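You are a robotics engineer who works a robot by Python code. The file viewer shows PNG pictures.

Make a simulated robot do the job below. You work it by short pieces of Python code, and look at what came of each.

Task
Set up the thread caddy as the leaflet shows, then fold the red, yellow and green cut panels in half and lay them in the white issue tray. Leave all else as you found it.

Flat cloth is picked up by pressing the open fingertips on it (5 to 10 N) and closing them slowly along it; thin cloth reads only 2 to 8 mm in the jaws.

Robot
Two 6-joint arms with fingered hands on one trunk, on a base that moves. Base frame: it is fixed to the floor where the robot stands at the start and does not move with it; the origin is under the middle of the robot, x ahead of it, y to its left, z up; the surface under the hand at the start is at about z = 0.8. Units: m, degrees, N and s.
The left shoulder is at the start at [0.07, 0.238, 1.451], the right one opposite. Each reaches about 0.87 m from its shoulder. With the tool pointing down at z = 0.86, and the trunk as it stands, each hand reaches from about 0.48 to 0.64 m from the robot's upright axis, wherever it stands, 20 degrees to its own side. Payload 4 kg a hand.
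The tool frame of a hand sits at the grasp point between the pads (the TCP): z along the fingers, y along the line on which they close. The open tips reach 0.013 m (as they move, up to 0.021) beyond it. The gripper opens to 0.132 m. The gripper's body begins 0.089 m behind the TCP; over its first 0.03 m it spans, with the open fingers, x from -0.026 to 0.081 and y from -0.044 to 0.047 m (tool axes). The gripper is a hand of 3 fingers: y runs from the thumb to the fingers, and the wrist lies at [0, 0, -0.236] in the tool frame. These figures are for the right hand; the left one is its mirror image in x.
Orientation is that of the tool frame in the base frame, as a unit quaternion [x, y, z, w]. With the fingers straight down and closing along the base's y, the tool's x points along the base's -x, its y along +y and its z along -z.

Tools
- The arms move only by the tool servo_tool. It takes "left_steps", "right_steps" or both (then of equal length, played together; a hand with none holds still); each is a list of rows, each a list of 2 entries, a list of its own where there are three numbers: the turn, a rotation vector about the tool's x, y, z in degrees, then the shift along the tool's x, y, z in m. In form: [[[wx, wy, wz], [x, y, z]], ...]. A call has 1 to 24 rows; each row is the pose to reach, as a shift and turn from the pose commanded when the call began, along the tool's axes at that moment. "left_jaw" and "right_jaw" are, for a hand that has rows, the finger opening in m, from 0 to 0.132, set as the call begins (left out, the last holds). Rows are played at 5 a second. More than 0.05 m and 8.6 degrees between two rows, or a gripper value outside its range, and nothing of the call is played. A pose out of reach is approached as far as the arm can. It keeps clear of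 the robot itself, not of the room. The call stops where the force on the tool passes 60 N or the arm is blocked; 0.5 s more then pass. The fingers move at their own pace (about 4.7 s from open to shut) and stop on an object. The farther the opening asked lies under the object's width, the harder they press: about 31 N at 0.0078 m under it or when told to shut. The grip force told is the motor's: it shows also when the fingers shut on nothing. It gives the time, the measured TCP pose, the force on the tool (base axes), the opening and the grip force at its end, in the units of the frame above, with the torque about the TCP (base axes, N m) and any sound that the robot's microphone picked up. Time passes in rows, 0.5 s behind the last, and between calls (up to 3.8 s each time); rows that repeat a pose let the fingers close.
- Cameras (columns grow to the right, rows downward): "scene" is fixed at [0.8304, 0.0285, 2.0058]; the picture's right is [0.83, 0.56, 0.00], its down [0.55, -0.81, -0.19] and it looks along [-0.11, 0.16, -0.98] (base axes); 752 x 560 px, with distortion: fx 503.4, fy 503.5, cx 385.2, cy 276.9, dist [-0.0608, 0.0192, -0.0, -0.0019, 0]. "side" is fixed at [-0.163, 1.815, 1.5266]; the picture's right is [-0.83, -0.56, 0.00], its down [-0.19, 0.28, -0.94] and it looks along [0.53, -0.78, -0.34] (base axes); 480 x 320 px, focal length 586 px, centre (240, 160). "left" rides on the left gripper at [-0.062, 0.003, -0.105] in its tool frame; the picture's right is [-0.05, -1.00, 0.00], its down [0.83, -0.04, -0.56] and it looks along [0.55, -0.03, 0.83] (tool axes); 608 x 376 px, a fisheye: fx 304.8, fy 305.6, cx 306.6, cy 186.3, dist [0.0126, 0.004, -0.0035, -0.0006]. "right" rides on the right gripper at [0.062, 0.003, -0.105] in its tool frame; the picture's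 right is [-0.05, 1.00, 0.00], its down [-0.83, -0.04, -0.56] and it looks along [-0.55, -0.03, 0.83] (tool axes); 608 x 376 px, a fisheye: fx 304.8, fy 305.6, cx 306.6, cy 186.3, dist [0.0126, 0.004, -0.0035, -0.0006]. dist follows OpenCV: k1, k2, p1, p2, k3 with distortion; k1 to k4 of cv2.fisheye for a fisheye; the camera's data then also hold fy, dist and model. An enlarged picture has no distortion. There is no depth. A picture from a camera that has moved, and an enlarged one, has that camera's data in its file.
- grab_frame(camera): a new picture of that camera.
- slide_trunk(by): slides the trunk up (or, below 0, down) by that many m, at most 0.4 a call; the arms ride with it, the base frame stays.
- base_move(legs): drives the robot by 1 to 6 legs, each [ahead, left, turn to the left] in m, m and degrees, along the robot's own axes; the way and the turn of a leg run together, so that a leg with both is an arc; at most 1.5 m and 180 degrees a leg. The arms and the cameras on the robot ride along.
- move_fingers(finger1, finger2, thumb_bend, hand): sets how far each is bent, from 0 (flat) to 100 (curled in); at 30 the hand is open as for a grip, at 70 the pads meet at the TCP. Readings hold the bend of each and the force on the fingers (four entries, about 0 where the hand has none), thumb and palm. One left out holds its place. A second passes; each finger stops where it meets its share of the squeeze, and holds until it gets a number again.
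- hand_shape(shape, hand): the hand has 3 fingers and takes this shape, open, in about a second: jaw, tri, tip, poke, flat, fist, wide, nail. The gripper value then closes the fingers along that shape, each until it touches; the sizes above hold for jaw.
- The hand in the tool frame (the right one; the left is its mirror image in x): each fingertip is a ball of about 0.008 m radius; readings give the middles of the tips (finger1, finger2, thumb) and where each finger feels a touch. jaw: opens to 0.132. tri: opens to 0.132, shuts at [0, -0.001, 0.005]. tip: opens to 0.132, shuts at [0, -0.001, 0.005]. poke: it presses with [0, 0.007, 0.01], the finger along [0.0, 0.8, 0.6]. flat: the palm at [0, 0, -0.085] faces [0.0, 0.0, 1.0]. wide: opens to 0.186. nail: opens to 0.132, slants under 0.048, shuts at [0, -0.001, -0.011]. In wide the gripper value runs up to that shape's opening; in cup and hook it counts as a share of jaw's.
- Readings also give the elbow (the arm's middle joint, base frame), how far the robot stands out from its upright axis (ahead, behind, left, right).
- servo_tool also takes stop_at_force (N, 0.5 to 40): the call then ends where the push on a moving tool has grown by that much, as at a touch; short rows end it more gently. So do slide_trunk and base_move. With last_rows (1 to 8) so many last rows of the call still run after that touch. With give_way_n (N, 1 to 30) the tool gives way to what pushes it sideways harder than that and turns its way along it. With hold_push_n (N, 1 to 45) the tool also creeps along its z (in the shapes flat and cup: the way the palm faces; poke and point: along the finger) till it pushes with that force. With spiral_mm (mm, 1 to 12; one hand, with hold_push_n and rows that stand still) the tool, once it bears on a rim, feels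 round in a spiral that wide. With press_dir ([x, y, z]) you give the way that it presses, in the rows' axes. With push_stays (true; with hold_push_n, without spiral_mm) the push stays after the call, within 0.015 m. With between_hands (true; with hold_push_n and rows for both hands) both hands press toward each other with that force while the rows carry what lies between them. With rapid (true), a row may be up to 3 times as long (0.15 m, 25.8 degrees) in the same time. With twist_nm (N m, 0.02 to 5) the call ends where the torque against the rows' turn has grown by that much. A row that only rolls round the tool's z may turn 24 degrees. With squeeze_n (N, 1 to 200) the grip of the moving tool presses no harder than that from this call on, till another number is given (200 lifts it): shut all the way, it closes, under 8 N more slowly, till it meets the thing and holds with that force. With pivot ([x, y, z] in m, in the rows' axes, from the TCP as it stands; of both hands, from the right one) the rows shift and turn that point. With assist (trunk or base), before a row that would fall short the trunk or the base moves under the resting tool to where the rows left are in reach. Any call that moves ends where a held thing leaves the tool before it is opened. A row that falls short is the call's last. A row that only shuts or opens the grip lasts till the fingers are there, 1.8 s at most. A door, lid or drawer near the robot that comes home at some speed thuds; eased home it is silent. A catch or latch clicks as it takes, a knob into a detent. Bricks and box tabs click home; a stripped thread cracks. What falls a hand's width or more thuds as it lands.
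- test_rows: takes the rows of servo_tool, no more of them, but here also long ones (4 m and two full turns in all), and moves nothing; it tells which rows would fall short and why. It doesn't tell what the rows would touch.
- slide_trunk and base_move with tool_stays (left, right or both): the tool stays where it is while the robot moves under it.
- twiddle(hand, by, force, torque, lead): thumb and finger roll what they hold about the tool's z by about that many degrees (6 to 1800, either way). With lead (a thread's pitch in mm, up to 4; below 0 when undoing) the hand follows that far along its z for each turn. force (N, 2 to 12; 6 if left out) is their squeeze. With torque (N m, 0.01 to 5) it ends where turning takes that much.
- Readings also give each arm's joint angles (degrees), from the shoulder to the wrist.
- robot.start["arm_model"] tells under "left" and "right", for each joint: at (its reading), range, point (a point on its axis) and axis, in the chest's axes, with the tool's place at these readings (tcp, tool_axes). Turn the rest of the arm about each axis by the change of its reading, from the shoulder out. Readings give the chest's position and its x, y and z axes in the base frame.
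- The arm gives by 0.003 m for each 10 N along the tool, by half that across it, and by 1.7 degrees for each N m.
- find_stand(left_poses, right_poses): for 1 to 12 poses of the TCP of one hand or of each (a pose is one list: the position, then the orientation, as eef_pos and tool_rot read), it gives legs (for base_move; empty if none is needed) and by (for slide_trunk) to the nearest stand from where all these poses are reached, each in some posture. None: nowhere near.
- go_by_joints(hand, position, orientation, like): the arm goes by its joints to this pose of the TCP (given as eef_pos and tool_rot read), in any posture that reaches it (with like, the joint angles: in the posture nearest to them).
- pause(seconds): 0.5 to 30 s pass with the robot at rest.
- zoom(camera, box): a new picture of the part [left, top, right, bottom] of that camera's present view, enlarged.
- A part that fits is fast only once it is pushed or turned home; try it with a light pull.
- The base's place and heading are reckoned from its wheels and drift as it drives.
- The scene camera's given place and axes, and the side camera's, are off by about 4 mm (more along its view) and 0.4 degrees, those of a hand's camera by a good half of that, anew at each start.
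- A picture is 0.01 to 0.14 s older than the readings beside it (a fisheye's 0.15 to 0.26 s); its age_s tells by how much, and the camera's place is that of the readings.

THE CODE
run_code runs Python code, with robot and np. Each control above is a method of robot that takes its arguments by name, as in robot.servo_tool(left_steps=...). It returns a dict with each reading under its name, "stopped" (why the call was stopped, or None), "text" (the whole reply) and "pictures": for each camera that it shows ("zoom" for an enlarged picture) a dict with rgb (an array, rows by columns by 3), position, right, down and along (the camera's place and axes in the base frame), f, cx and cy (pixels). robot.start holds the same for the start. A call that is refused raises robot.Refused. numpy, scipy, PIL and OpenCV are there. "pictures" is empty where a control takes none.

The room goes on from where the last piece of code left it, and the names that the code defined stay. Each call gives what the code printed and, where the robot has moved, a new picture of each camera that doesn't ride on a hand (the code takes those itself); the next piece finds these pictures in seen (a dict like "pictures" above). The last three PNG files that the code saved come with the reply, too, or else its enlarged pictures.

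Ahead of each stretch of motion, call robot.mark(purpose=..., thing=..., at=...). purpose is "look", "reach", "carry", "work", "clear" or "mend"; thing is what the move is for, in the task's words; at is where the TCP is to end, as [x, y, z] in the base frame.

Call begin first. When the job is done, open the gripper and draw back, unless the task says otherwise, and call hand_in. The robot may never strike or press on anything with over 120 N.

Request:
begin()

```text
The code runs in /workdir/runs/start0.
clock: 0.0
left_eef_pos: [0.479, 0.2691, 0.9591]
left_tool_rot: [0.0, 1.0, 0.0, 0.0]
left_wrist_force: [0.0, 0.0, 0.0]
left_wrist_torque: [0.0, 0.0, 0.0]
left_opening: 0.1319
left_gripper_force: 0.1
left_shape: jaw
left_bend: [30.0, 30.0, 30.0]
left_finger forces: [0.1, 0.0, 0.1, 0.0, 0.1, 0.1]
left_fingertips: [[-0.0116, 0.0741, 0.0052], [0.012, 0.0738, 0.0052], [-0.0001, -0.0755, 0.0045]]
left_joint angles: [11.6, 5.4, 0.0, 93.4, 5.5, -104.8, 90.3]
left_elbow: [0.164, 0.268, 1.144]
right_eef_pos: [0.5171, -0.2581, 1.0277]
right_tool_rot: [0.0, 1.0, 0.0, -0.001]
right_wrist_force: [0.0, 0.0, 0.0]
right_wrist_torque: [0.0, 0.0, 0.0]
right_opening: 0.1319
right_gripper_force: 0.1
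right_shape: jaw
right_bend: [30.0, 30.0, 30.0]
right_finger forces: [0.0, 0.0, 0.0, 0.0, 0.0, 0.0]
right_fingertips: [[0.0124, 0.0745, 0.0046], [-0.012, 0.074, 0.0056], [-0.0014, -0.0749, 0.0039]]
right_joint angles: [21.3, 3.5, 0.0, 92.8, 3.6, -114.1, -89.8]
right_elbow: [0.214, -0.257, 1.164]
trunk travel left (down, up): [-0.896, 0.044]
robot x, y, heading: [0.0018, 0.0013, -0.0]
stands out: [0.57, 0.24, 0.35, 0.34]
chest position: [0.0036, 0.0001, 1.4503]
chest axes: [[1.0, 0.0, -0.0025], [0.0, 1.0, -0.0001], [0.0025, 0.0001, 1.0]]
at 0 s; pictures: scene, side
```

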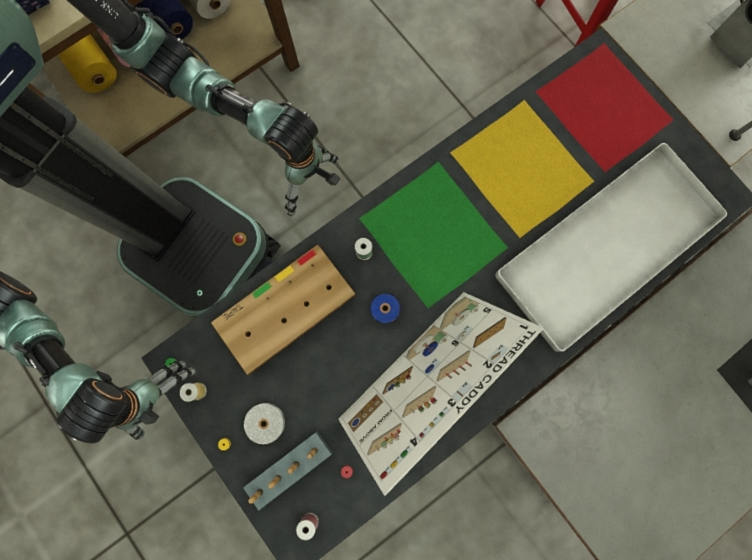

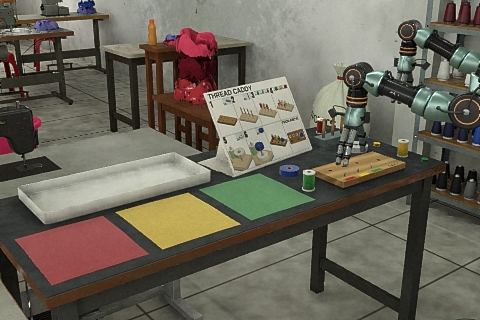

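```python
import numpy as np, cv2
from PIL import Image
print(robot.start.keys())
def save(p,name):
    Image.fromarray(p['rgb'] if isinstance(p,dict) else p).save(name)
z=robot.zoom(camera='scene',box=[330,280,560,505])
p=z['pictures']['zoom']; print({k:v for k,v in p.items() if k!='rgb'}, p['rgb'].shape)
save(p,'a.png')
z=robot.zoom(camera='side',box=[195,70,320,185]); save(z['pictures']['zoom'],'b.png')
z=robot.zoom(camera='scene',box=[130,220,420,560]); save(z['pictures']['zoom'],'c.png')
```

```text
dict_keys(['stopped', 'text', 'clock', 'left_eef_pos', 'left_tool_rot', 'left_wrist_force', 'left_wrist_torque', 'left_opening', 'left_gripper_force', 'left_shape', 'left_bend', 'left_finger forces', 'left_fingertips', 'left_joint angles', 'left_elbow', 'right_eef_pos', 'right_tool_rot', 'right_wrist_force', 'right_wrist_torque', 'right_opening', 'right_gripper_force', 'right_shape', 'right_bend', 'right_finger forces', 'right_fingertips', 'right_joint angles', 'right_elbow', 'trunk travel left (down, up)', 'robot x, y, heading', 'stands out', 'chest position', 'chest axes', 'pictures', 'arm_model'])
{'position': array([0.8304, 0.0285, 2.0058]), 'right': array([0.8272, 0.562 , 0.    ]), 'down': array([ 0.5518, -0.8123, -0.189 ]), 'along': array([-0.1062,  0.1563, -0.982 ]), 'f': 1230.1, 'cx': 225.6, 'cy': -7.7, 'age_s': 0.04} (561, 752, 3)
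at 0 s; pictures: a.png, b.png, c.png
```

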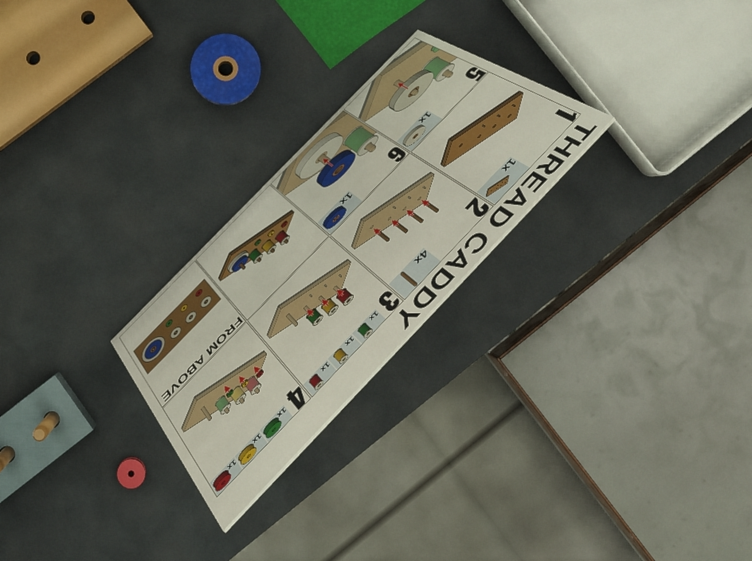

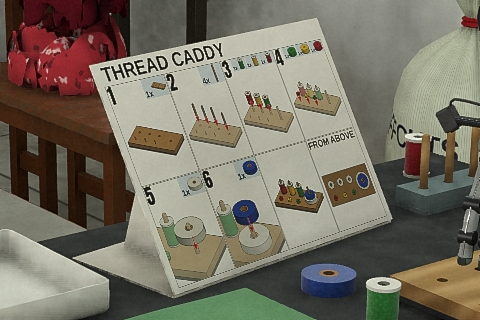

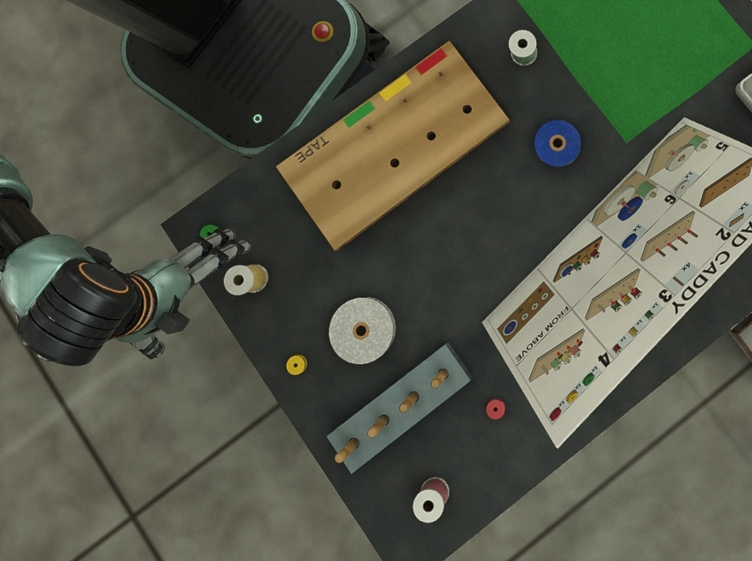

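```python
def zoom(cam,box):
    return robot.zoom(camera=cam,box=box)['pictures']['zoom']
def ray(p,u,v):
    d=p['along']+p['right']*(u-p['cx'])/p['f']+p['down']*(v-p['cy'])/p['f']
    return d/np.linalg.norm(d)
def proj(p,X):
    X=np.asarray(X,float)-p['position']
    z=X@p['along']
    return np.stack([p['cx']+p['f']*(X@p['right'])/z,p['cy']+p['f']*(X@p['down'])/z],-1)
def onz(p,u,v,z):
    d=ray(p,u,v); return p['position']+d*(z-p['position'][2])/d[2]
def tri(obs):
    A=np.zeros((3,3));b=np.zeros(3)
    for p,u,v in obs:
        d=ray(p,u,v);M=np.eye(3)-np.outer(d,d);A+=M;b+=M@p['position']
    X=np.linalg.solve(A,b)
    return X,[float(np.linalg.norm(np.cross(X-p['position'],ray(p,u,v)))) for p,u,v in obs]
pl=zoom('scene',[330,280,560,505]); ps=zoom('side',[195,70,320,185])
cs=[(614,120),(226,532),(111,342),(418,30)]
cd=[(89,66),(317,18),(391,221),(173,298)]
C=[tri([(pl,*a),(ps,*b)]) for a,b in zip(cs,cd)]
print(C)
C=np.array([c[0] for c in C])
W,H=1600,1100
def rect(p):
    uv=proj(p,C).astype(np.float32)
    Hm=cv2.getPerspectiveTransform(uv,np.float32([[0,0],[W,0],[W,H],[0,H]]))
    im=cv2.warpPerspective(p['rgb'],Hm,(W,H),flags=cv2.INTER_CUBIC)
    m=cv2.warpPerspective(np.ones(p['rgb'].shape[:2],np.float32),Hm,(W,H))
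    return im,m
acc=np.zeros((H,W,3));ms=np.zeros((H,W))
for x in range(335,500,60):
  for y in range(285,460,45):
    p=zoom('scene',[x,y,x+100,y+75])
    im,m=rect(p); m=(m>0.999).astype(float); m=cv2.erode(m,np.ones((5,5)))
    acc+=im*m[...,None];ms+=m
out=(acc/np.maximum(ms,1)[...,None]).astype(np.uint8)
save(out,'a.png')
acc=np.zeros((H,W,3));ms=np.zeros((H,W))
for x in range(200,270,20):
  for y in range(72,145,20):
    p=zoom('side',[x,y,x+66,y+44])
    im,m=rect(p); m=(m>0.999).astype(float); m=cv2.erode(m,np.ones((5,5)))
    acc+=im*m[...,None];ms+=m
out=(acc/np.maximum(ms,1)[...,None]).astype(np.uint8)
save(out,'b.png')
```

```text
[(array([1.03193445, 0.26408519, 1.06696769]), [0.002992499366846861, 0.0029924993668463064]), (array([ 0.95082667, -0.14760606,  1.06666429]), [0.0003916965841478518, 0.0003916965841481852]), (array([ 0.80330468, -0.11680915,  0.80495402]), [0.003985167388372655, 0.003985167388372573]), (array([0.88311941, 0.2974314 , 0.80617398]), [0.004735543545770703, 0.004735543545770745])]
at 0 s; pictures: a.png, b.png
```

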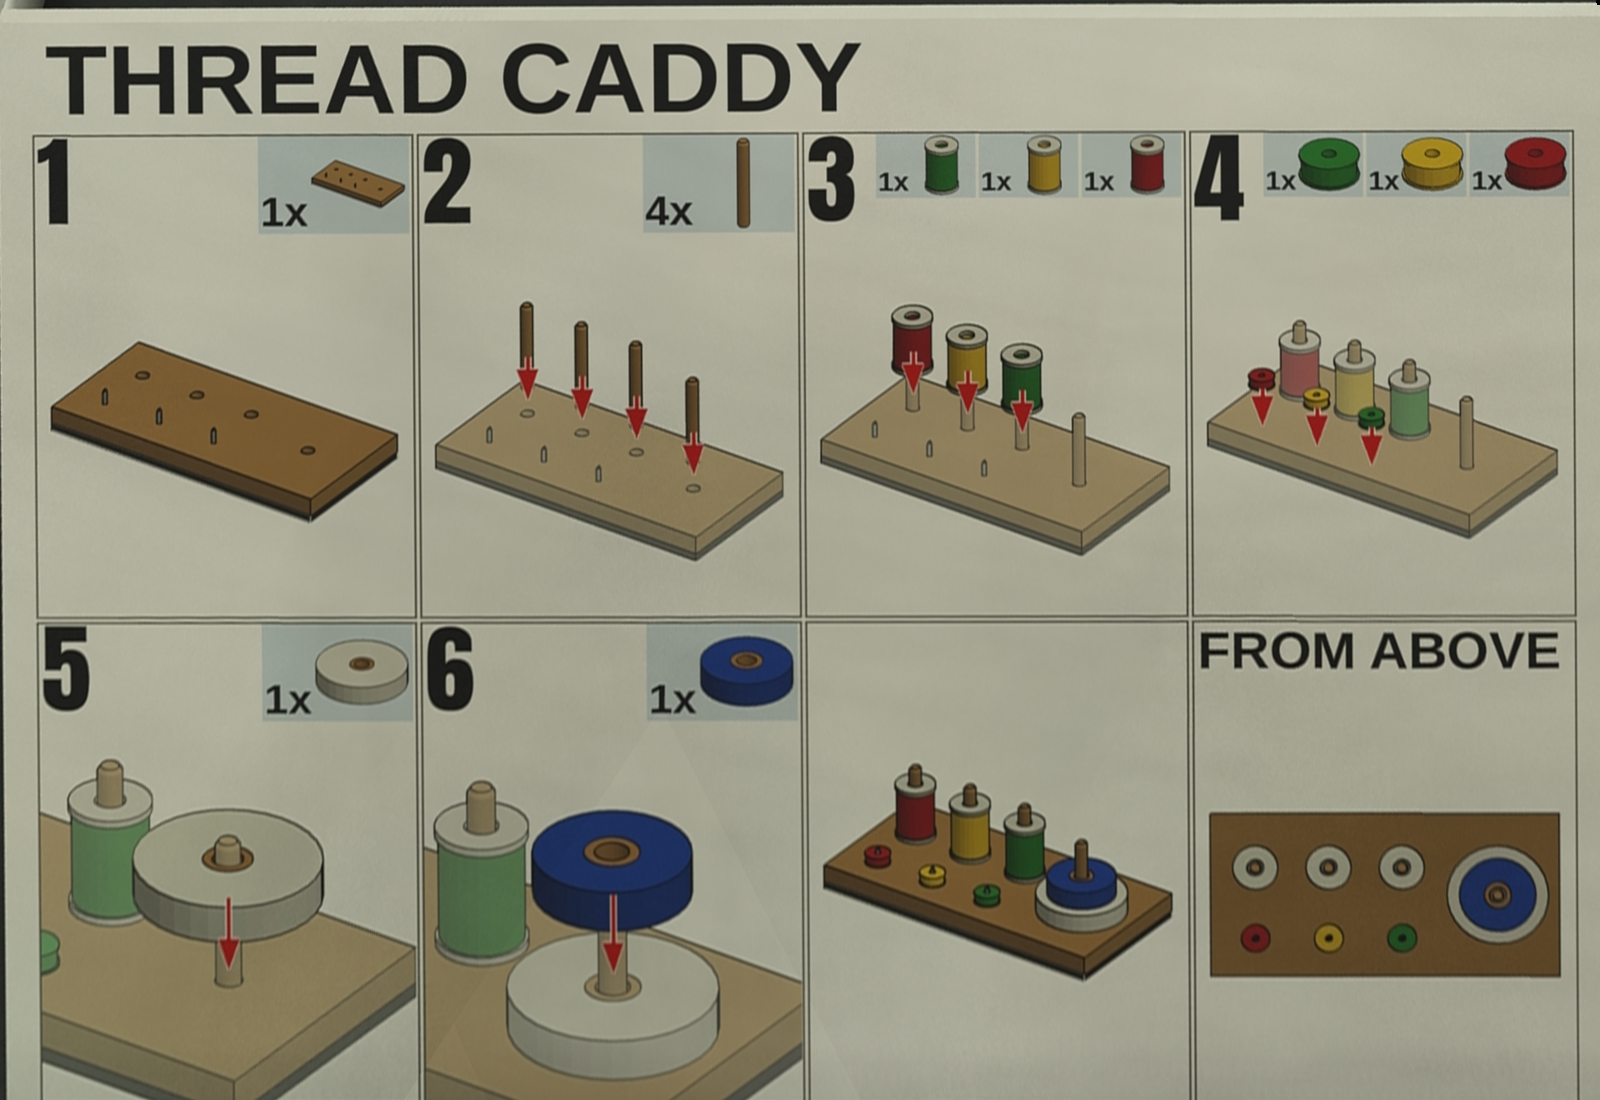

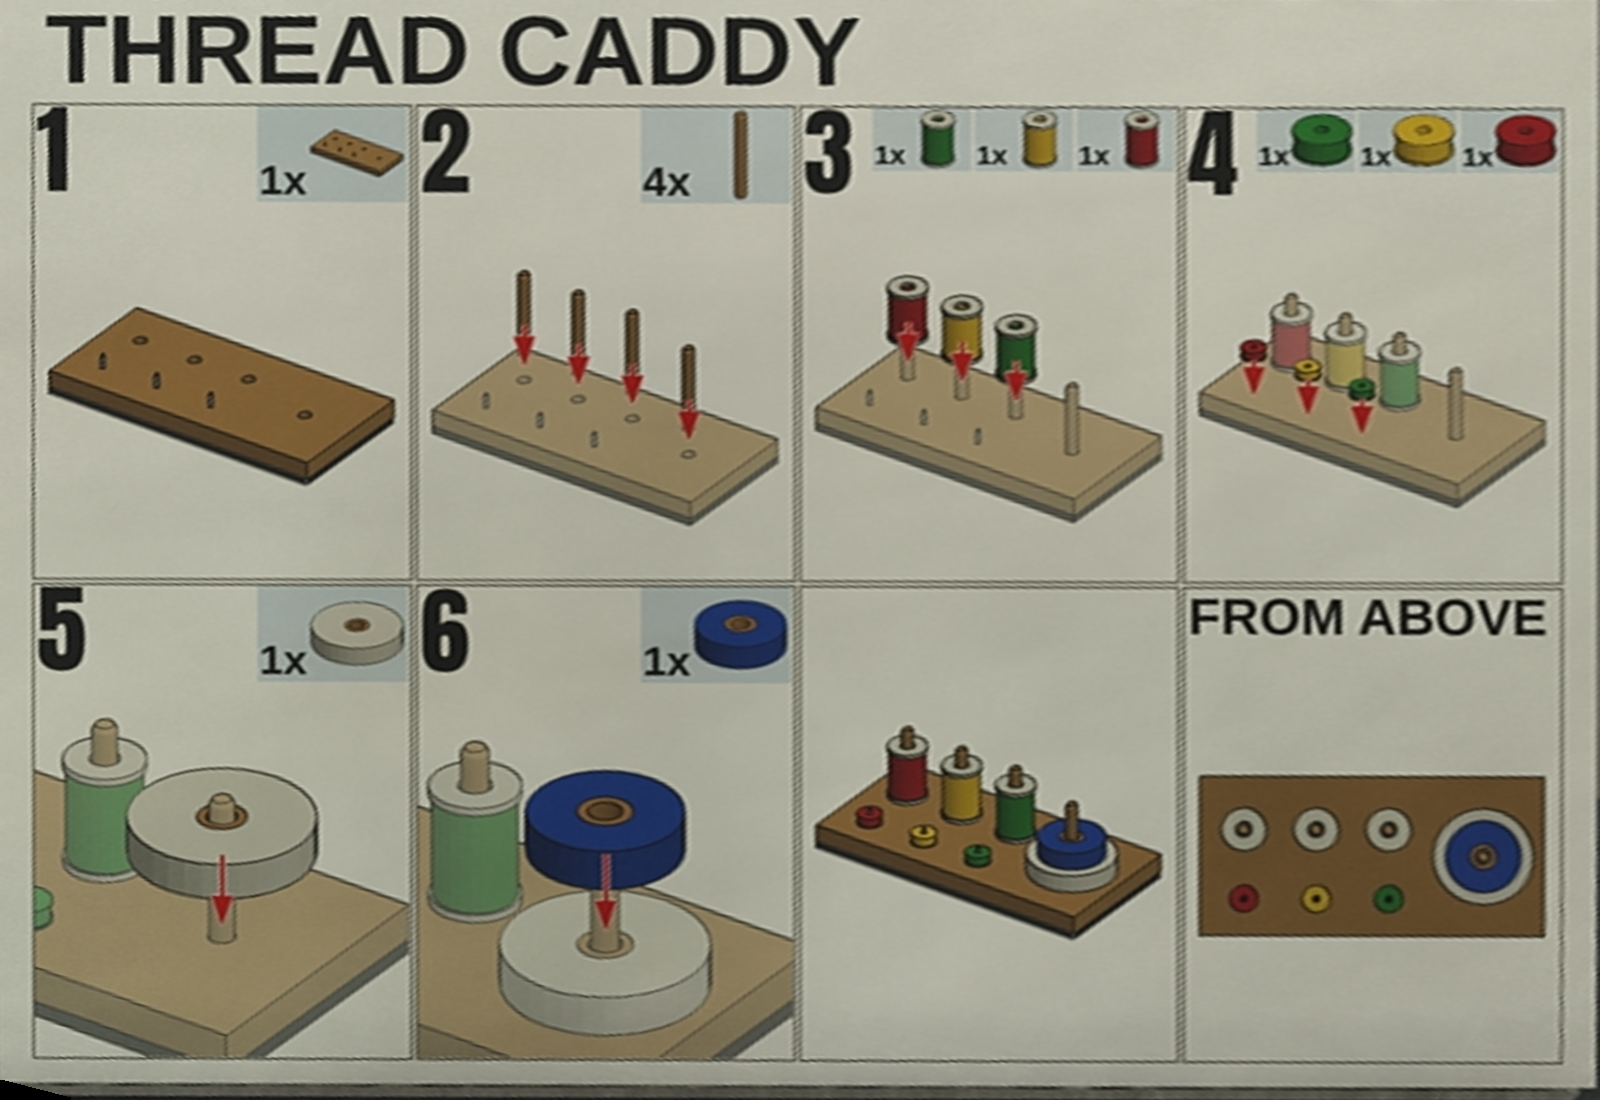

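```python
def grab(cam):
    return robot.grab_frame(camera=cam)['pictures'][cam]
gl=grab('left');gr=grab('right')
print({k:v for k,v in gr.items() if k!='rgb'})
save(cv2.resize(gl['rgb'],None,fx=2,fy=2,interpolation=cv2.INTER_CUBIC),'a.png');save(cv2.resize(gr['rgb'],None,fx=2,fy=2,interpolation=cv2.INTER_CUBIC),'b.png')
save(zoom('side',[280,105,440,205]),'c.png')
print(robot.start['arm_model'])
```

```text
{'position': array([ 0.4552, -0.2555,  1.1317]), 'right': array([ 0.0519,  0.9986, -0.0015]), 'down': array([ 0.8309, -0.0423,  0.5547]), 'along': array([ 0.5539, -0.03  , -0.832 ]), 'f': 304.8, 'cx': 306.6, 'cy': 186.3, 'fy': 305.6, 'dist': array([ 0.0126,  0.004 , -0.0035, -0.0006]), 'model': 'fisheye', 'age_s': 0.221}
{'left': {'at': [11.62, 5.43, 0.0, 93.36, 5.49, -104.84, 90.34], 'range': [[-66.0, 170.0], [-23.0, 147.0], [0.0, 0.0], [2.0, 144.0], [-164.0, 164.0], [-115.0, 115.0], [-172.0, 172.0]], 'point': [[0.0664, 0.1678, 0.0006], [0.0664, 0.2376, 0.0006], [0.0859, 0.2467, -0.0931], [0.1608, 0.2679, -0.3057], [0.266, 0.2702, -0.3081], [0.4731, 0.269, -0.2522], [0.4734, 0.269, -0.3072]], 'axis': [[0.0, -1.0, -0.0001], [0.979, 0.0, 0.2039], [0.0, 0.0, 0.0], [0.0193, -0.9955, -0.0926], [-0.9654, 0.0056, -0.2608], [-0.0057, -1.0, -0.0002], [-0.0047, -0.0002, 1.0]], 'slides': [False, False, False, False, False, False, False], 'tcp': [0.4742, 0.269, -0.4885], 'tool_axes': [[-1.0, -0.0002, -0.0047], [-0.0002, 1.0, 0.0002], [0.0047, 0.0002, -1.0]]}, 'right': {'at': [21.35, 3.51, 0.0, 92.83, 3.57, -114.14, -89.8], 'range': [[-66.0, 170.0], [-23.0, 147.0], [0.0, 0.0], [2.0, 144.0], [-164.0, 164.0], [-115.0, 115.0], [-172.0, 172.0]], 'point': [[0.0664, -0.1679, 0.0006], [0.0664, -0.2377, 0.0006], [0.1016, -0.2436, -0.0887], [0.2115, -0.2573, -0.2861], [0.3158, -0.2589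, -0.2718], [0.5112, -0.2582, -0.1834], [0.5114, -0.2582, -0.2384]], 'axis': [[0.0, -1.0, -0.0001], [-0.9305, 0.0, -0.3664], [0.0, 0.0, 0.0], [-0.0224, -0.9981, 0.0569], [0.9113, 0.003, 0.4118], [0.0033, -1.0, 0.0001], [0.0031, -0.0001, -1.0]], 'slides': [False, False, False, False, False, False, False], 'tcp': [0.512, -0.2582, -0.4198], 'tool_axes': [[-1.0, 0.0002, -0.0031], [0.0002, 1.0, -0.0001], [0.0031, -0.0001, -1.0]]}}
at 0 s; pictures: a.png, b.png, c.png
```

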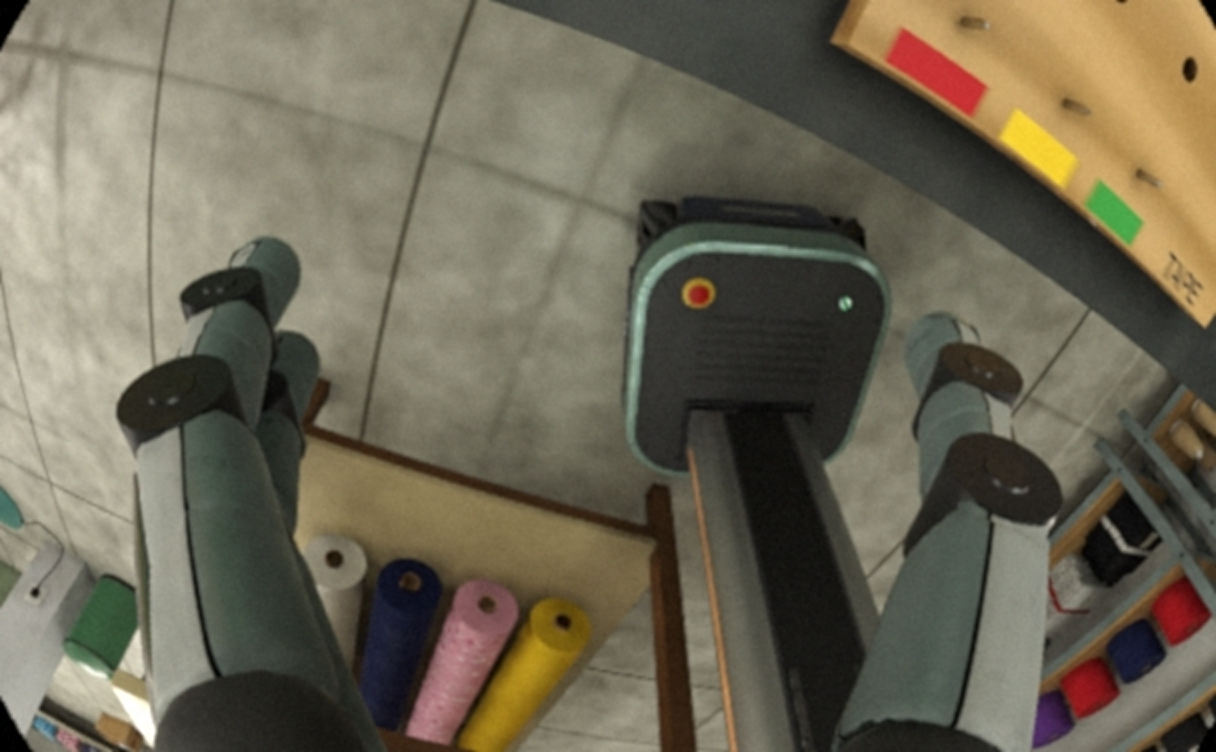

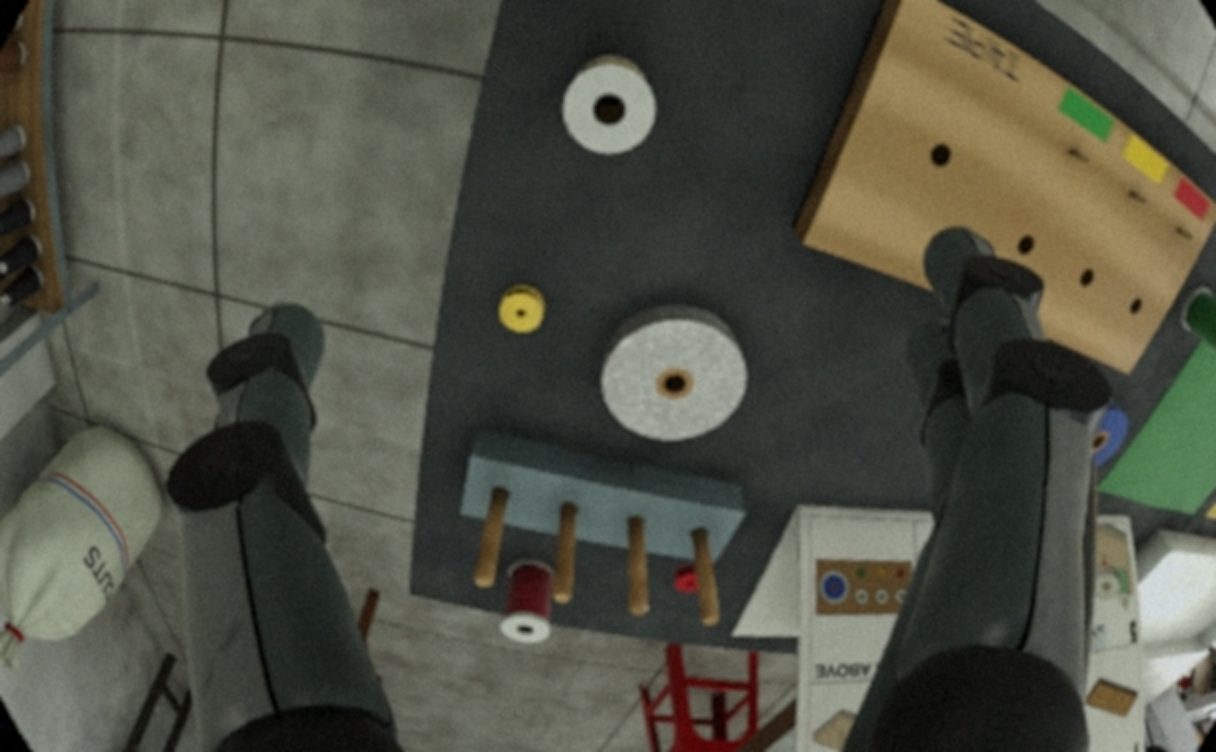

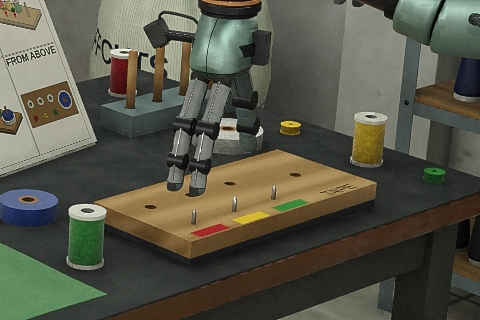

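```python
SC=dict(position=np.array([0.8304,0.0285,2.0058]),right=pl['right'],down=pl['down'],along=pl['along'])
def projraw(p,X):
    X=np.asarray(X,float)-p['position']
    x,y,z=X@p['right'],X@p['down'],X@p['along']
    if p.get('model')=='fisheye':
        r=np.hypot(x,y);th=np.arctan2(r,z);k=p['dist']
        td=th*(1+k[0]*th**2+k[1]*th**4+k[2]*th**6+k[3]*th**8)
        return np.stack([p['cx']+p['f']*td*x/r,p['cy']+p['fy']*td*y/r],-1)
    x=x/z;y=y/z
    if 'dist' in p:
        k1,k2,p1,p2,k3=p['dist'];r2=x*x+y*y;s=1+k1*r2+k2*r2**2+k3*r2**3
        x,y=x*s+2*p1*x*y+p2*(r2+2*x*x),y*s+p1*(r2+2*y*y)+2*p2*x*y
    return np.stack([p['cx']+p['f']*x,p['cy']+p.get('fy',p['f'])*y],-1)
gs=grab('scene');gd=grab('side')
print({k:v for k,v in gs.items() if k!='rgb'})
def zoomat(cam,X,w,raw=None):
    p=raw or grab(cam)
    u,v=projraw(p,X);H,W=p['rgb'].shape[:2];h=w*H/W
    l=min(max(u-w/2,0),W-w);t=min(max(v-h/2,0),H-h)
    return zoom(cam,[int(l),int(t),int(l+w),int(t+h)])
zb_s=zoom('scene',[200,240,370,380]);zb_r=zoom('right',[390,0,608,190]);zb_l=zoom('left',[400,0,608,170])
for n,p in zip('abc',[zb_s,zb_r,zb_l]):
    save(p,n+'.png');print({k:v for k,v in p.items() if k!='rgb'},p['rgb'].shape)
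```

```text
{'position': array([0.8304, 0.0285, 2.0058]), 'right': array([0.8272, 0.562 , 0.    ]), 'down': array([ 0.5518, -0.8123, -0.189 ]), 'along': array([-0.1062,  0.1563, -0.982 ]), 'f': 503.4, 'cx': 385.2, 'cy': 276.9, 'fy': 503.5, 'dist': array([-0.0608,  0.0192, -0.    , -0.0019,  0.    ]), 'model': 'radial', 'age_s': 0.04}
{'position': array([0.8304, 0.0285, 2.0058]), 'right': array([0.8272, 0.562 , 0.    ]), 'down': array([ 0.5518, -0.8123, -0.189 ]), 'along': array([-0.1062,  0.1563, -0.982 ]), 'f': 1999.7, 'cx': 776.8, 'cy': 147.6, 'age_s': 0.04} (561, 752, 3)
{'position': array([ 0.4552, -0.2555,  1.1317]), 'right': array([ 0.0519,  0.9986, -0.0015]), 'down': array([ 0.8309, -0.0423,  0.5547]), 'along': array([ 0.5539, -0.03  , -0.832 ]), 'f': 281.1, 'cx': 4.9, 'cy': 602.7, 'age_s': 0.221} (608, 608, 3)
{'position': array([0.5412, 0.2723, 1.0631]), 'right': array([ 0.0521, -0.9986,  0.0013]), 'down': array([-0.8312, -0.0427,  0.5543]), 'along': array([-0.5535, -0.03  , -0.8323]), 'f': 291.0, 'cx': -16.1, 'cy': 623.8, 'age_s': 0.213} (608, 608, 3)
at 0 s; pictures: a.png, b.png, c.png
```

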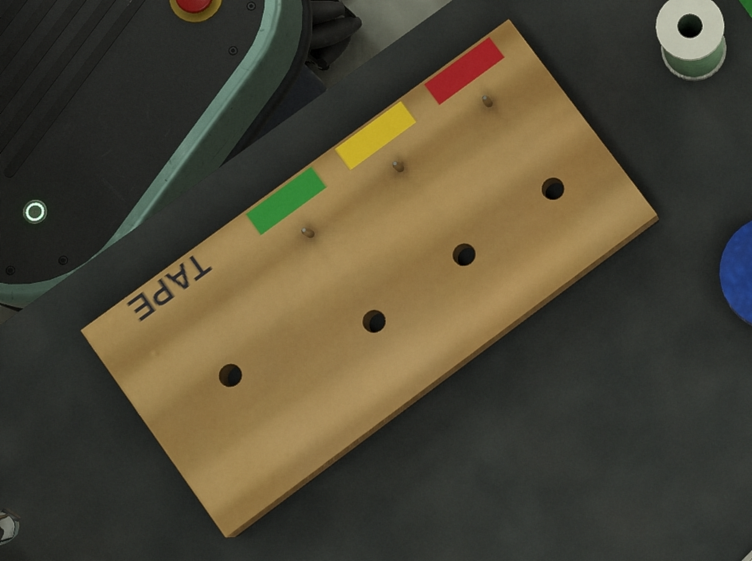

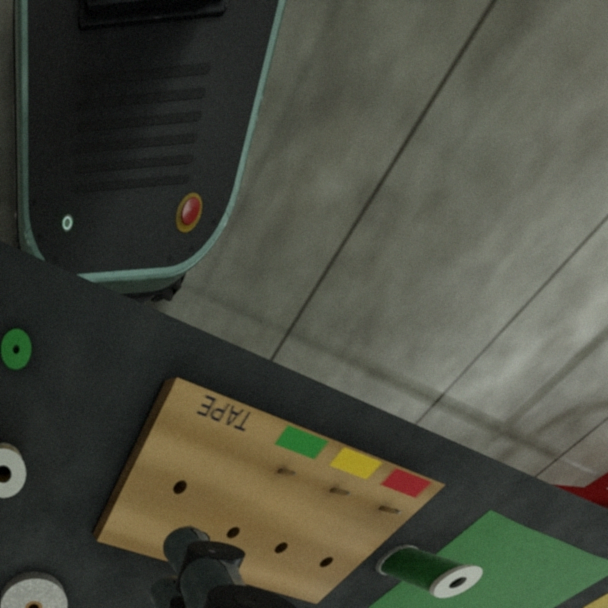

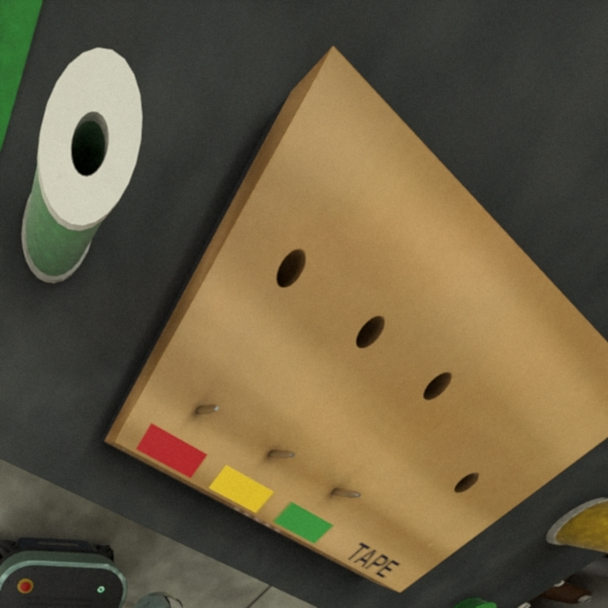

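```python
def blob(p,u,v,r=16,dark=True,thr=None):
    g=p['rgb'].astype(float).mean(2)
    u0,v0=int(u),int(v);s=g[max(v0-r,0):v0+r+1,max(u0-r,0):u0+r+1]
    from scipy import ndimage as ni
    s2=ni.gaussian_filter(s,0.7)
    edge=np.median(np.r_[s[0],s[-1],s[:,0],s[:,-1]])
    t=thr or edge*0.68
    m=s2<t
    lab,n=ni.label(m);l=lab[v0-max(v0-r,0),u0-max(u0-r,0)]
    m=ni.binary_fill_holes(lab==l);yy,xx=np.nonzero(m)
    return xx.mean()+max(u0-r,0),yy.mean()+max(v0-r,0),m.sum()
hs=[(553,188),(464,254),(374,321),(230,375)];hr=[(326,562),(281,547),(233,532),(180,487)];hl=[(291,268),(370,331),(437,386),(467,483)]
for a,b,c in zip(hs,hr,hl):
    A=blob(zb_s,*a,20);B=blob(zb_r,*b,10);Cc=blob(zb_l,*c,26)
    print(np.round(A,1),np.round(B,1),np.round(Cc,1))
    print(tri([(zb_s,*A[:2]),(zb_r,*B[:2]),(zb_l,*Cc[:2])]),tri([(zb_r,*B[:2]),(zb_l,*Cc[:2])]))
zd_s=zoom('scene',[225,420,365,550]);zd_r=zoom('right',[215,200,395,330]);zp_s=zoom('scene',[140,340,300,460])
for n,p in zip('abc',[zd_s,zd_r,zp_s]):
    save(p,n+'.png');print({k:v for k,v in p.items() if k in('f','cx','cy')},p['rgb'].shape)
```

```text
[552.5 188.4 396. ] [325.9 561.5  91. ] [290.4 268.1 759. ]
(array([0.61471221, 0.11619681, 0.83324442]), [0.008186097796833098, 0.0053948755621505565, 0.005035482277000075]) (array([0.61936378, 0.11366455, 0.82974097]), [0.0017747162470058153, 0.0017747162470057398])
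[463.7 254.2 404. ] [280.8 547.2 102. ] [369.7 331.7 584. ]
(array([0.59405567, 0.05482132, 0.83241576]), [0.00814343971067714, 0.004896332784613336, 0.005202997688969221]) (array([0.59838389, 0.05215292, 0.82940739]), [0.0017372688382186437, 0.0017372688382187636])
[373.7 320.9 416. ] [232.8 532.1 106. ] [436.6 385.8 446. ]
(array([ 0.57331467, -0.00671005,  0.83174233]), [0.008068662238377742, 0.004474961109715182, 0.005226707584945532]) (array([ 0.57741796, -0.00933951,  0.82903925]), [0.0015993418277480598, 0.001599341827747687])
[230. 375. 422.] [179.5 486.8 143. ] [465.9 482.3 270. ]
(array([ 0.52252258, -0.07946   ,  0.83095079]), [0.008149897239151237, 0.003924307019410505, 0.005370437600429382]) (array([ 0.52630653, -0.08199056,  0.82849914]), [0.0014968548561505974, 0.0014968548561502693])
{'f': 2090.0, 'cx': 756.7, 'cy': -596.8} (561, 752, 3)
{'f': 926.4, 'cx': 309.4, 'cy': 40.8} (608, 608, 3)
{'f': 2289.5, 'cx': 1137.4, 'cy': -287.4} (561, 752, 3)
at 0 s; pictures: a.png, b.png, c.png
```

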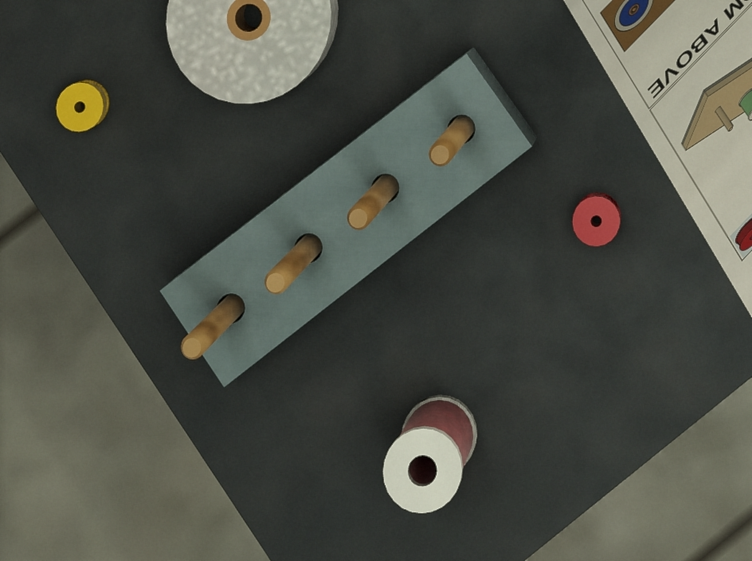

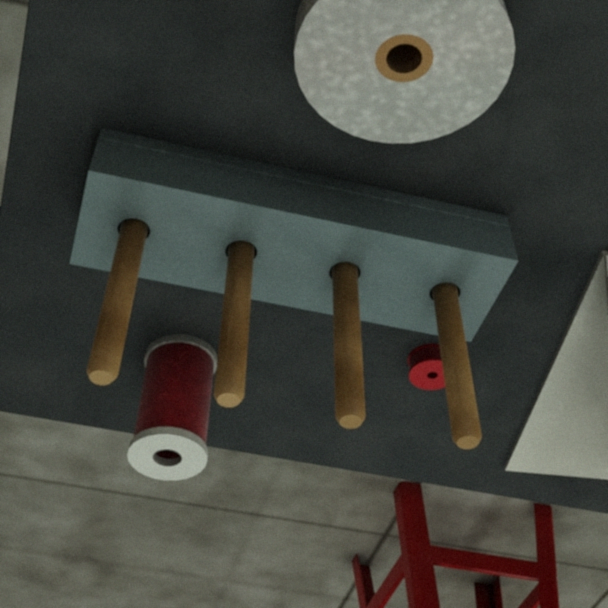

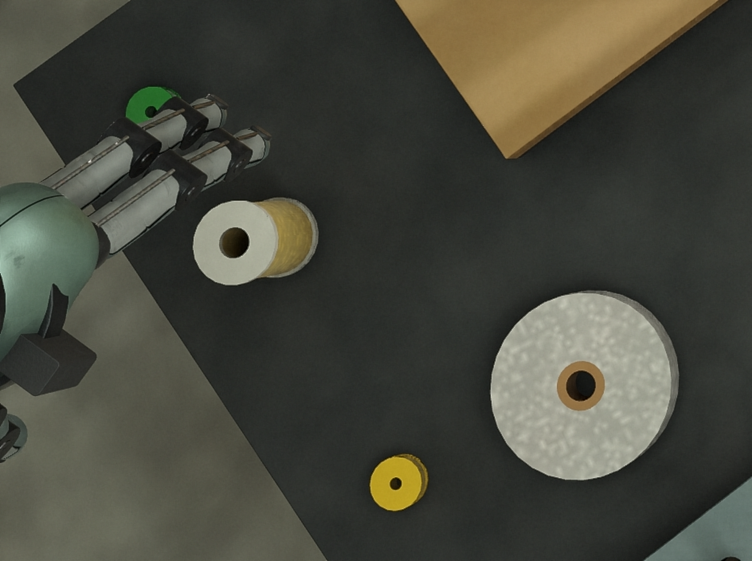

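```python
from scipy import ndimage as ni
from scipy.spatial.transform import Rotation as Rot
from scipy.optimize import least_squares
np.set_printoptions(precision=4,suppress=True,linewidth=160)
def ortho(p,c,half,n=200):
    t=np.linspace(-half,half,n)
    # picture: up = +x, left = +y
    gx,gy=np.meshgrid(-t,-t,indexing='ij')
    X=np.stack([c[0]+gx,c[1]+gy,np.full_like(gx,c[2])],-1)
    uv=projraw(p,X).astype(np.float32)
    return cv2.remap(p['rgb'],uv[...,0],uv[...,1],cv2.INTER_CUBIC)
def sample(p,X):
    uv=projraw(p,X);im=p['rgb'].astype(float)
    return np.stack([ni.map_coordinates(im[...,k],[uv[...,1],uv[...,0]],order=1,mode='nearest') for k in range(3)],-1)
def fitcircle(p,c,r,tol=0.3,angs=None,sign=0,it=3,col=None):
    c=np.array(c,float)
    a=np.radians(np.arange(0,360,5.) if angs is None else angs)
    for i in range(it):
        w=r*tol*(1 if i==0 else 0.5)
        rr=np.linspace(r-w,r+w,61)
        X=np.stack([c[0]+np.cos(a)[:,None]*rr,c[1]+np.sin(a)[:,None]*rr,np.full((len(a),len(rr)),c[2])],-1)
        S=ni.gaussian_filter1d(sample(p,X),2.5,axis=1,order=1)
        if col is not None: G=S@np.array(col,float)
        else: G=np.linalg.norm(S,axis=2) if sign==0 else sign*S.sum(2)
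        k=G[:,2:-2].argmax(1)+2
        P=X[np.arange(len(a)),k,:2]
        f=lambda q:np.hypot(P[:,0]-q[0],P[:,1]-q[1])-q[2]
        s=least_squares(f,[c[0],c[1],r],loss='cauchy',f_scale=0.0002,x_scale=0.001)
        c[:2]=s.x[:2];r=s.x[2]
    return c,r,float(np.median(np.abs(f(s.x))))
def sheet(ims,cols=6,labels=None):
    ims=[i.copy() for i in ims]
    if labels:
        for i,l in zip(ims,labels): cv2.putText(i,str(l),(3,14),0,0.45,(0,255,255),1)
    while len(ims)%cols: ims.append(np.zeros_like(ims[0]))
    return np.vstack([np.hstack(ims[i:i+cols]) for i in range(0,len(ims),cols)])
def drawfit(p,c,r,half,n=200):
    im=ortho(p,c,half,n).copy()
    s=(n-1)/(2*half)
    for a in np.radians(np.arange(0,360,20)):
        cv2.circle(im,(int(round((n-1)/2+r*s*np.cos(a))),int(round((n-1)/2+r*s*np.sin(a)))),1,(255,0,255),-1)
    return im
# first guesses
G={}
G['d1']=tri([(zd_s,440,154),(zd_r,467,441)]);G['d2']=tri([(zd_s,358,218),(zd_r,351,421)])
G['d3']=tri([(zd_s,275,283),(zd_r,229,400)]);G['d4']=tri([(zd_s,192,348),(zd_r,101,377)])
G['k1']=tri([(zd_s,461,128),(zd_r,445,292)]);G['k4']=tri([(zd_s,230,307),(zd_r,134,229)])
G['sr']=tri([(zd_s,422,470),(zd_r,167,457)]);G['br']=tri([(zd_s,596,221),(zd_r,432,375)])
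G['tw']=tri([(zd_s,248,17),(zd_r,404,58)]);G['sy']=tri([(zp_s,234,242),(zb_r,3,473)]);G['bg']=tri([(zp_s,151,112),(zb_r,16,349)])
G['sg']=tri([(zb_s,690,26),(zb_r,458,582),(zb_l,89,143)])
G['p1']=tri([(zb_s,486,100),(zb_r,398,510),(zb_l,217,408)])
G['p2']=tri([(zb_s,396,165),(zb_r,349,492),(zb_l,293,454)])
G['p3']=tri([(zb_s,305,232),(zb_r,294,472),(zb_l,359,494)])
for k,v in G.items(): print(k,v[0],np.round(v[1],4))
for n,(u,v) in dict(tb=(385,308),by=(224,444),c1=(142,357),c2=(604,26),c3=(751,207)).items():
    d=cv2.undistortPoints(np.array([[[u,v]]],float),np.array([[503.4,0,385.2],[0,503.5,276.9],[0,0,1]]),gs['dist'])[0,0]
    D=gs['along']+gs['right']*d[0]+gs['down']*d[1];z={'tb':.82,'by':.812}.get(n,.8)
    print(n,gs['position']+D*(z-2.0058)/D[2])
save(zoom('scene',[40,340,220,470]),'a.png');save(zoom('side',[310,50,400,180]),'b.png');save(zoom('scene',[230,80,360,225]),'c.png')
```

```text
d1 [ 0.7967 -0.2061  0.9106] [0.0044 0.0044]
d2 [ 0.7803 -0.2528  0.9114] [0.0038 0.0038]
d3 [ 0.764  -0.2996  0.9121] [0.0032 0.0032]
d4 [ 0.7479 -0.3463  0.9122] [0.003 0.003]
k1 [ 0.7961 -0.2054  0.8343] [0.0048 0.0048]
k4 [ 0.7467 -0.3452  0.8366] [0.0036 0.0036]
sr [ 0.8759 -0.3444  0.8639] [0.0039 0.0039]
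br [ 0.8836 -0.2073  0.8151] [0.005 0.005]
tw [ 0.6665 -0.2249  0.8267] [0.0046 0.0046]
sy [ 0.4943 -0.2559  0.8694] [0.0042 0.0042]
bg [ 0.4054 -0.241   0.817 ] [0.0051 0.0051]
sg [0.631  0.2372 0.8651] [0.008  0.0058 0.0048]
p1 [0.5536 0.136  0.8482] [0.0077 0.0041 0.0058]
p2 [0.533  0.0751 0.8484] [0.0076 0.0035 0.0058]
p3 [0.5123 0.0133 0.8475] [0.0075 0.0031 0.0059]
tb [0.744  0.1549 0.82  ]
by [ 0.6151 -0.3118  0.812 ]
c1 [ 0.3282 -0.2685  0.8   ]
c2 [0.805  1.1493 0.8   ]
c3 [1.3816 0.9064 0.8   ]
at 0 s; pictures: a.png, b.png, c.png
```

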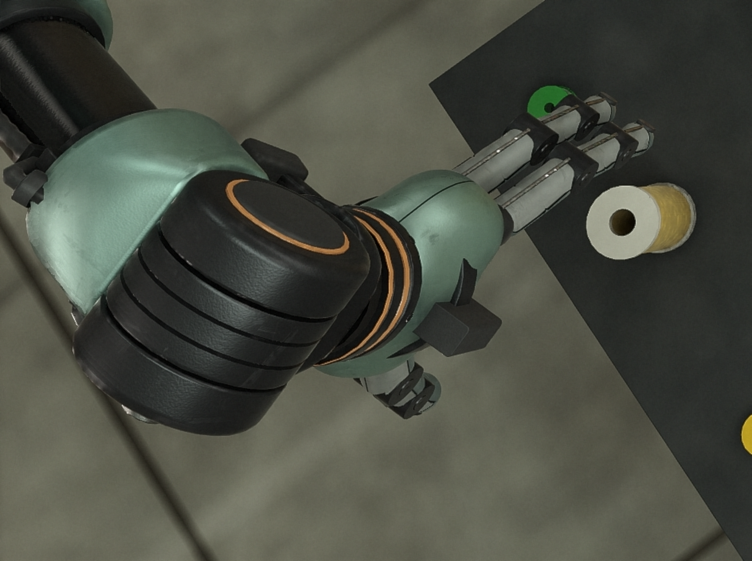

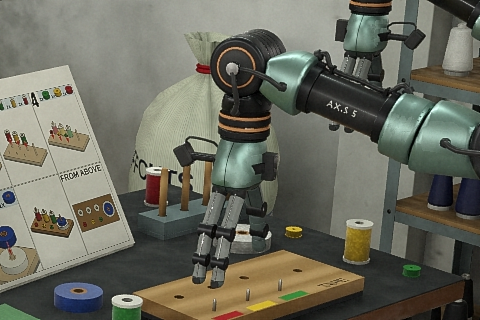

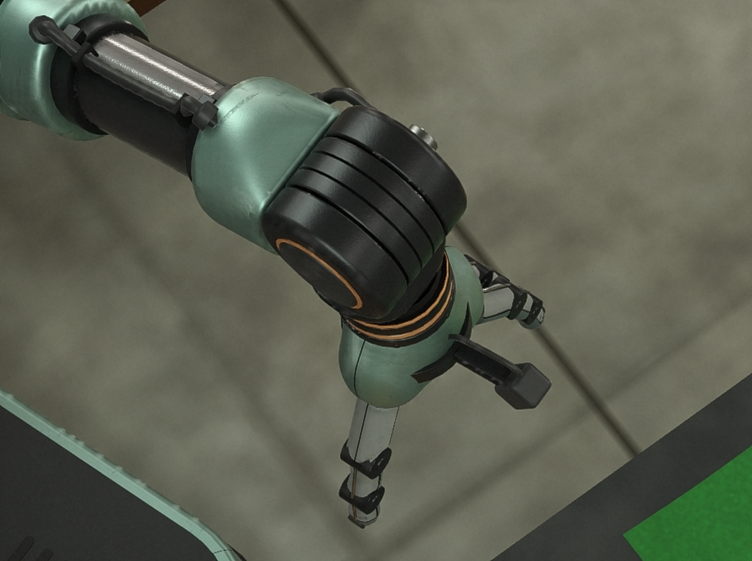

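```python
P0={k:v[0] for k,v in G.items()}
P0.update(h1=np.array([.617,.114,.829]),h2=np.array([.596,.053,.829]),h3=np.array([.576,-.009,.829]),h4=np.array([.525,-.081,.829]),tb=np.array([.744,.1549,.82]),by=np.array([.6151,-.3118,.812]))
RAD=dict(h=0.0066,s=0.021,b=0.013,tw=0.0125,tb=0.0125,d=0.0045)
def rad(k): return RAD.get(k,RAD.get(k[0]))
ims=[];labs=[];Z={}
for cam,raw,w,keys in [('scene',gs,100,'h1 h2 h3 h4 d1 d2 d3 d4 sr sy sg br by bg tw tb'),('right',gr,90,'h1 h2 h3 h4 d1 d2 d3 d4 sr sy br by bg tw tb sg'),('left',gl,70,'h1 h2 h3 h4 sg')]:
    for k in keys.split():
        if cam!='scene' and not (0<projraw(raw,P0[k])[0]<608 and 0<projraw(raw,P0[k])[1]<376):
            p={'right':zb_r,'left':zb_l}[cam]
        else: p=zoomat(cam,P0[k],w,raw)
        Z[cam,k]=p
        ims.append(ortho(p,P0[k],0.03,160));labs.append(cam+' '+k)
save(sheet(ims,8,labs),'a.png')
```

```text
at 0 s; pictures: a.png
```

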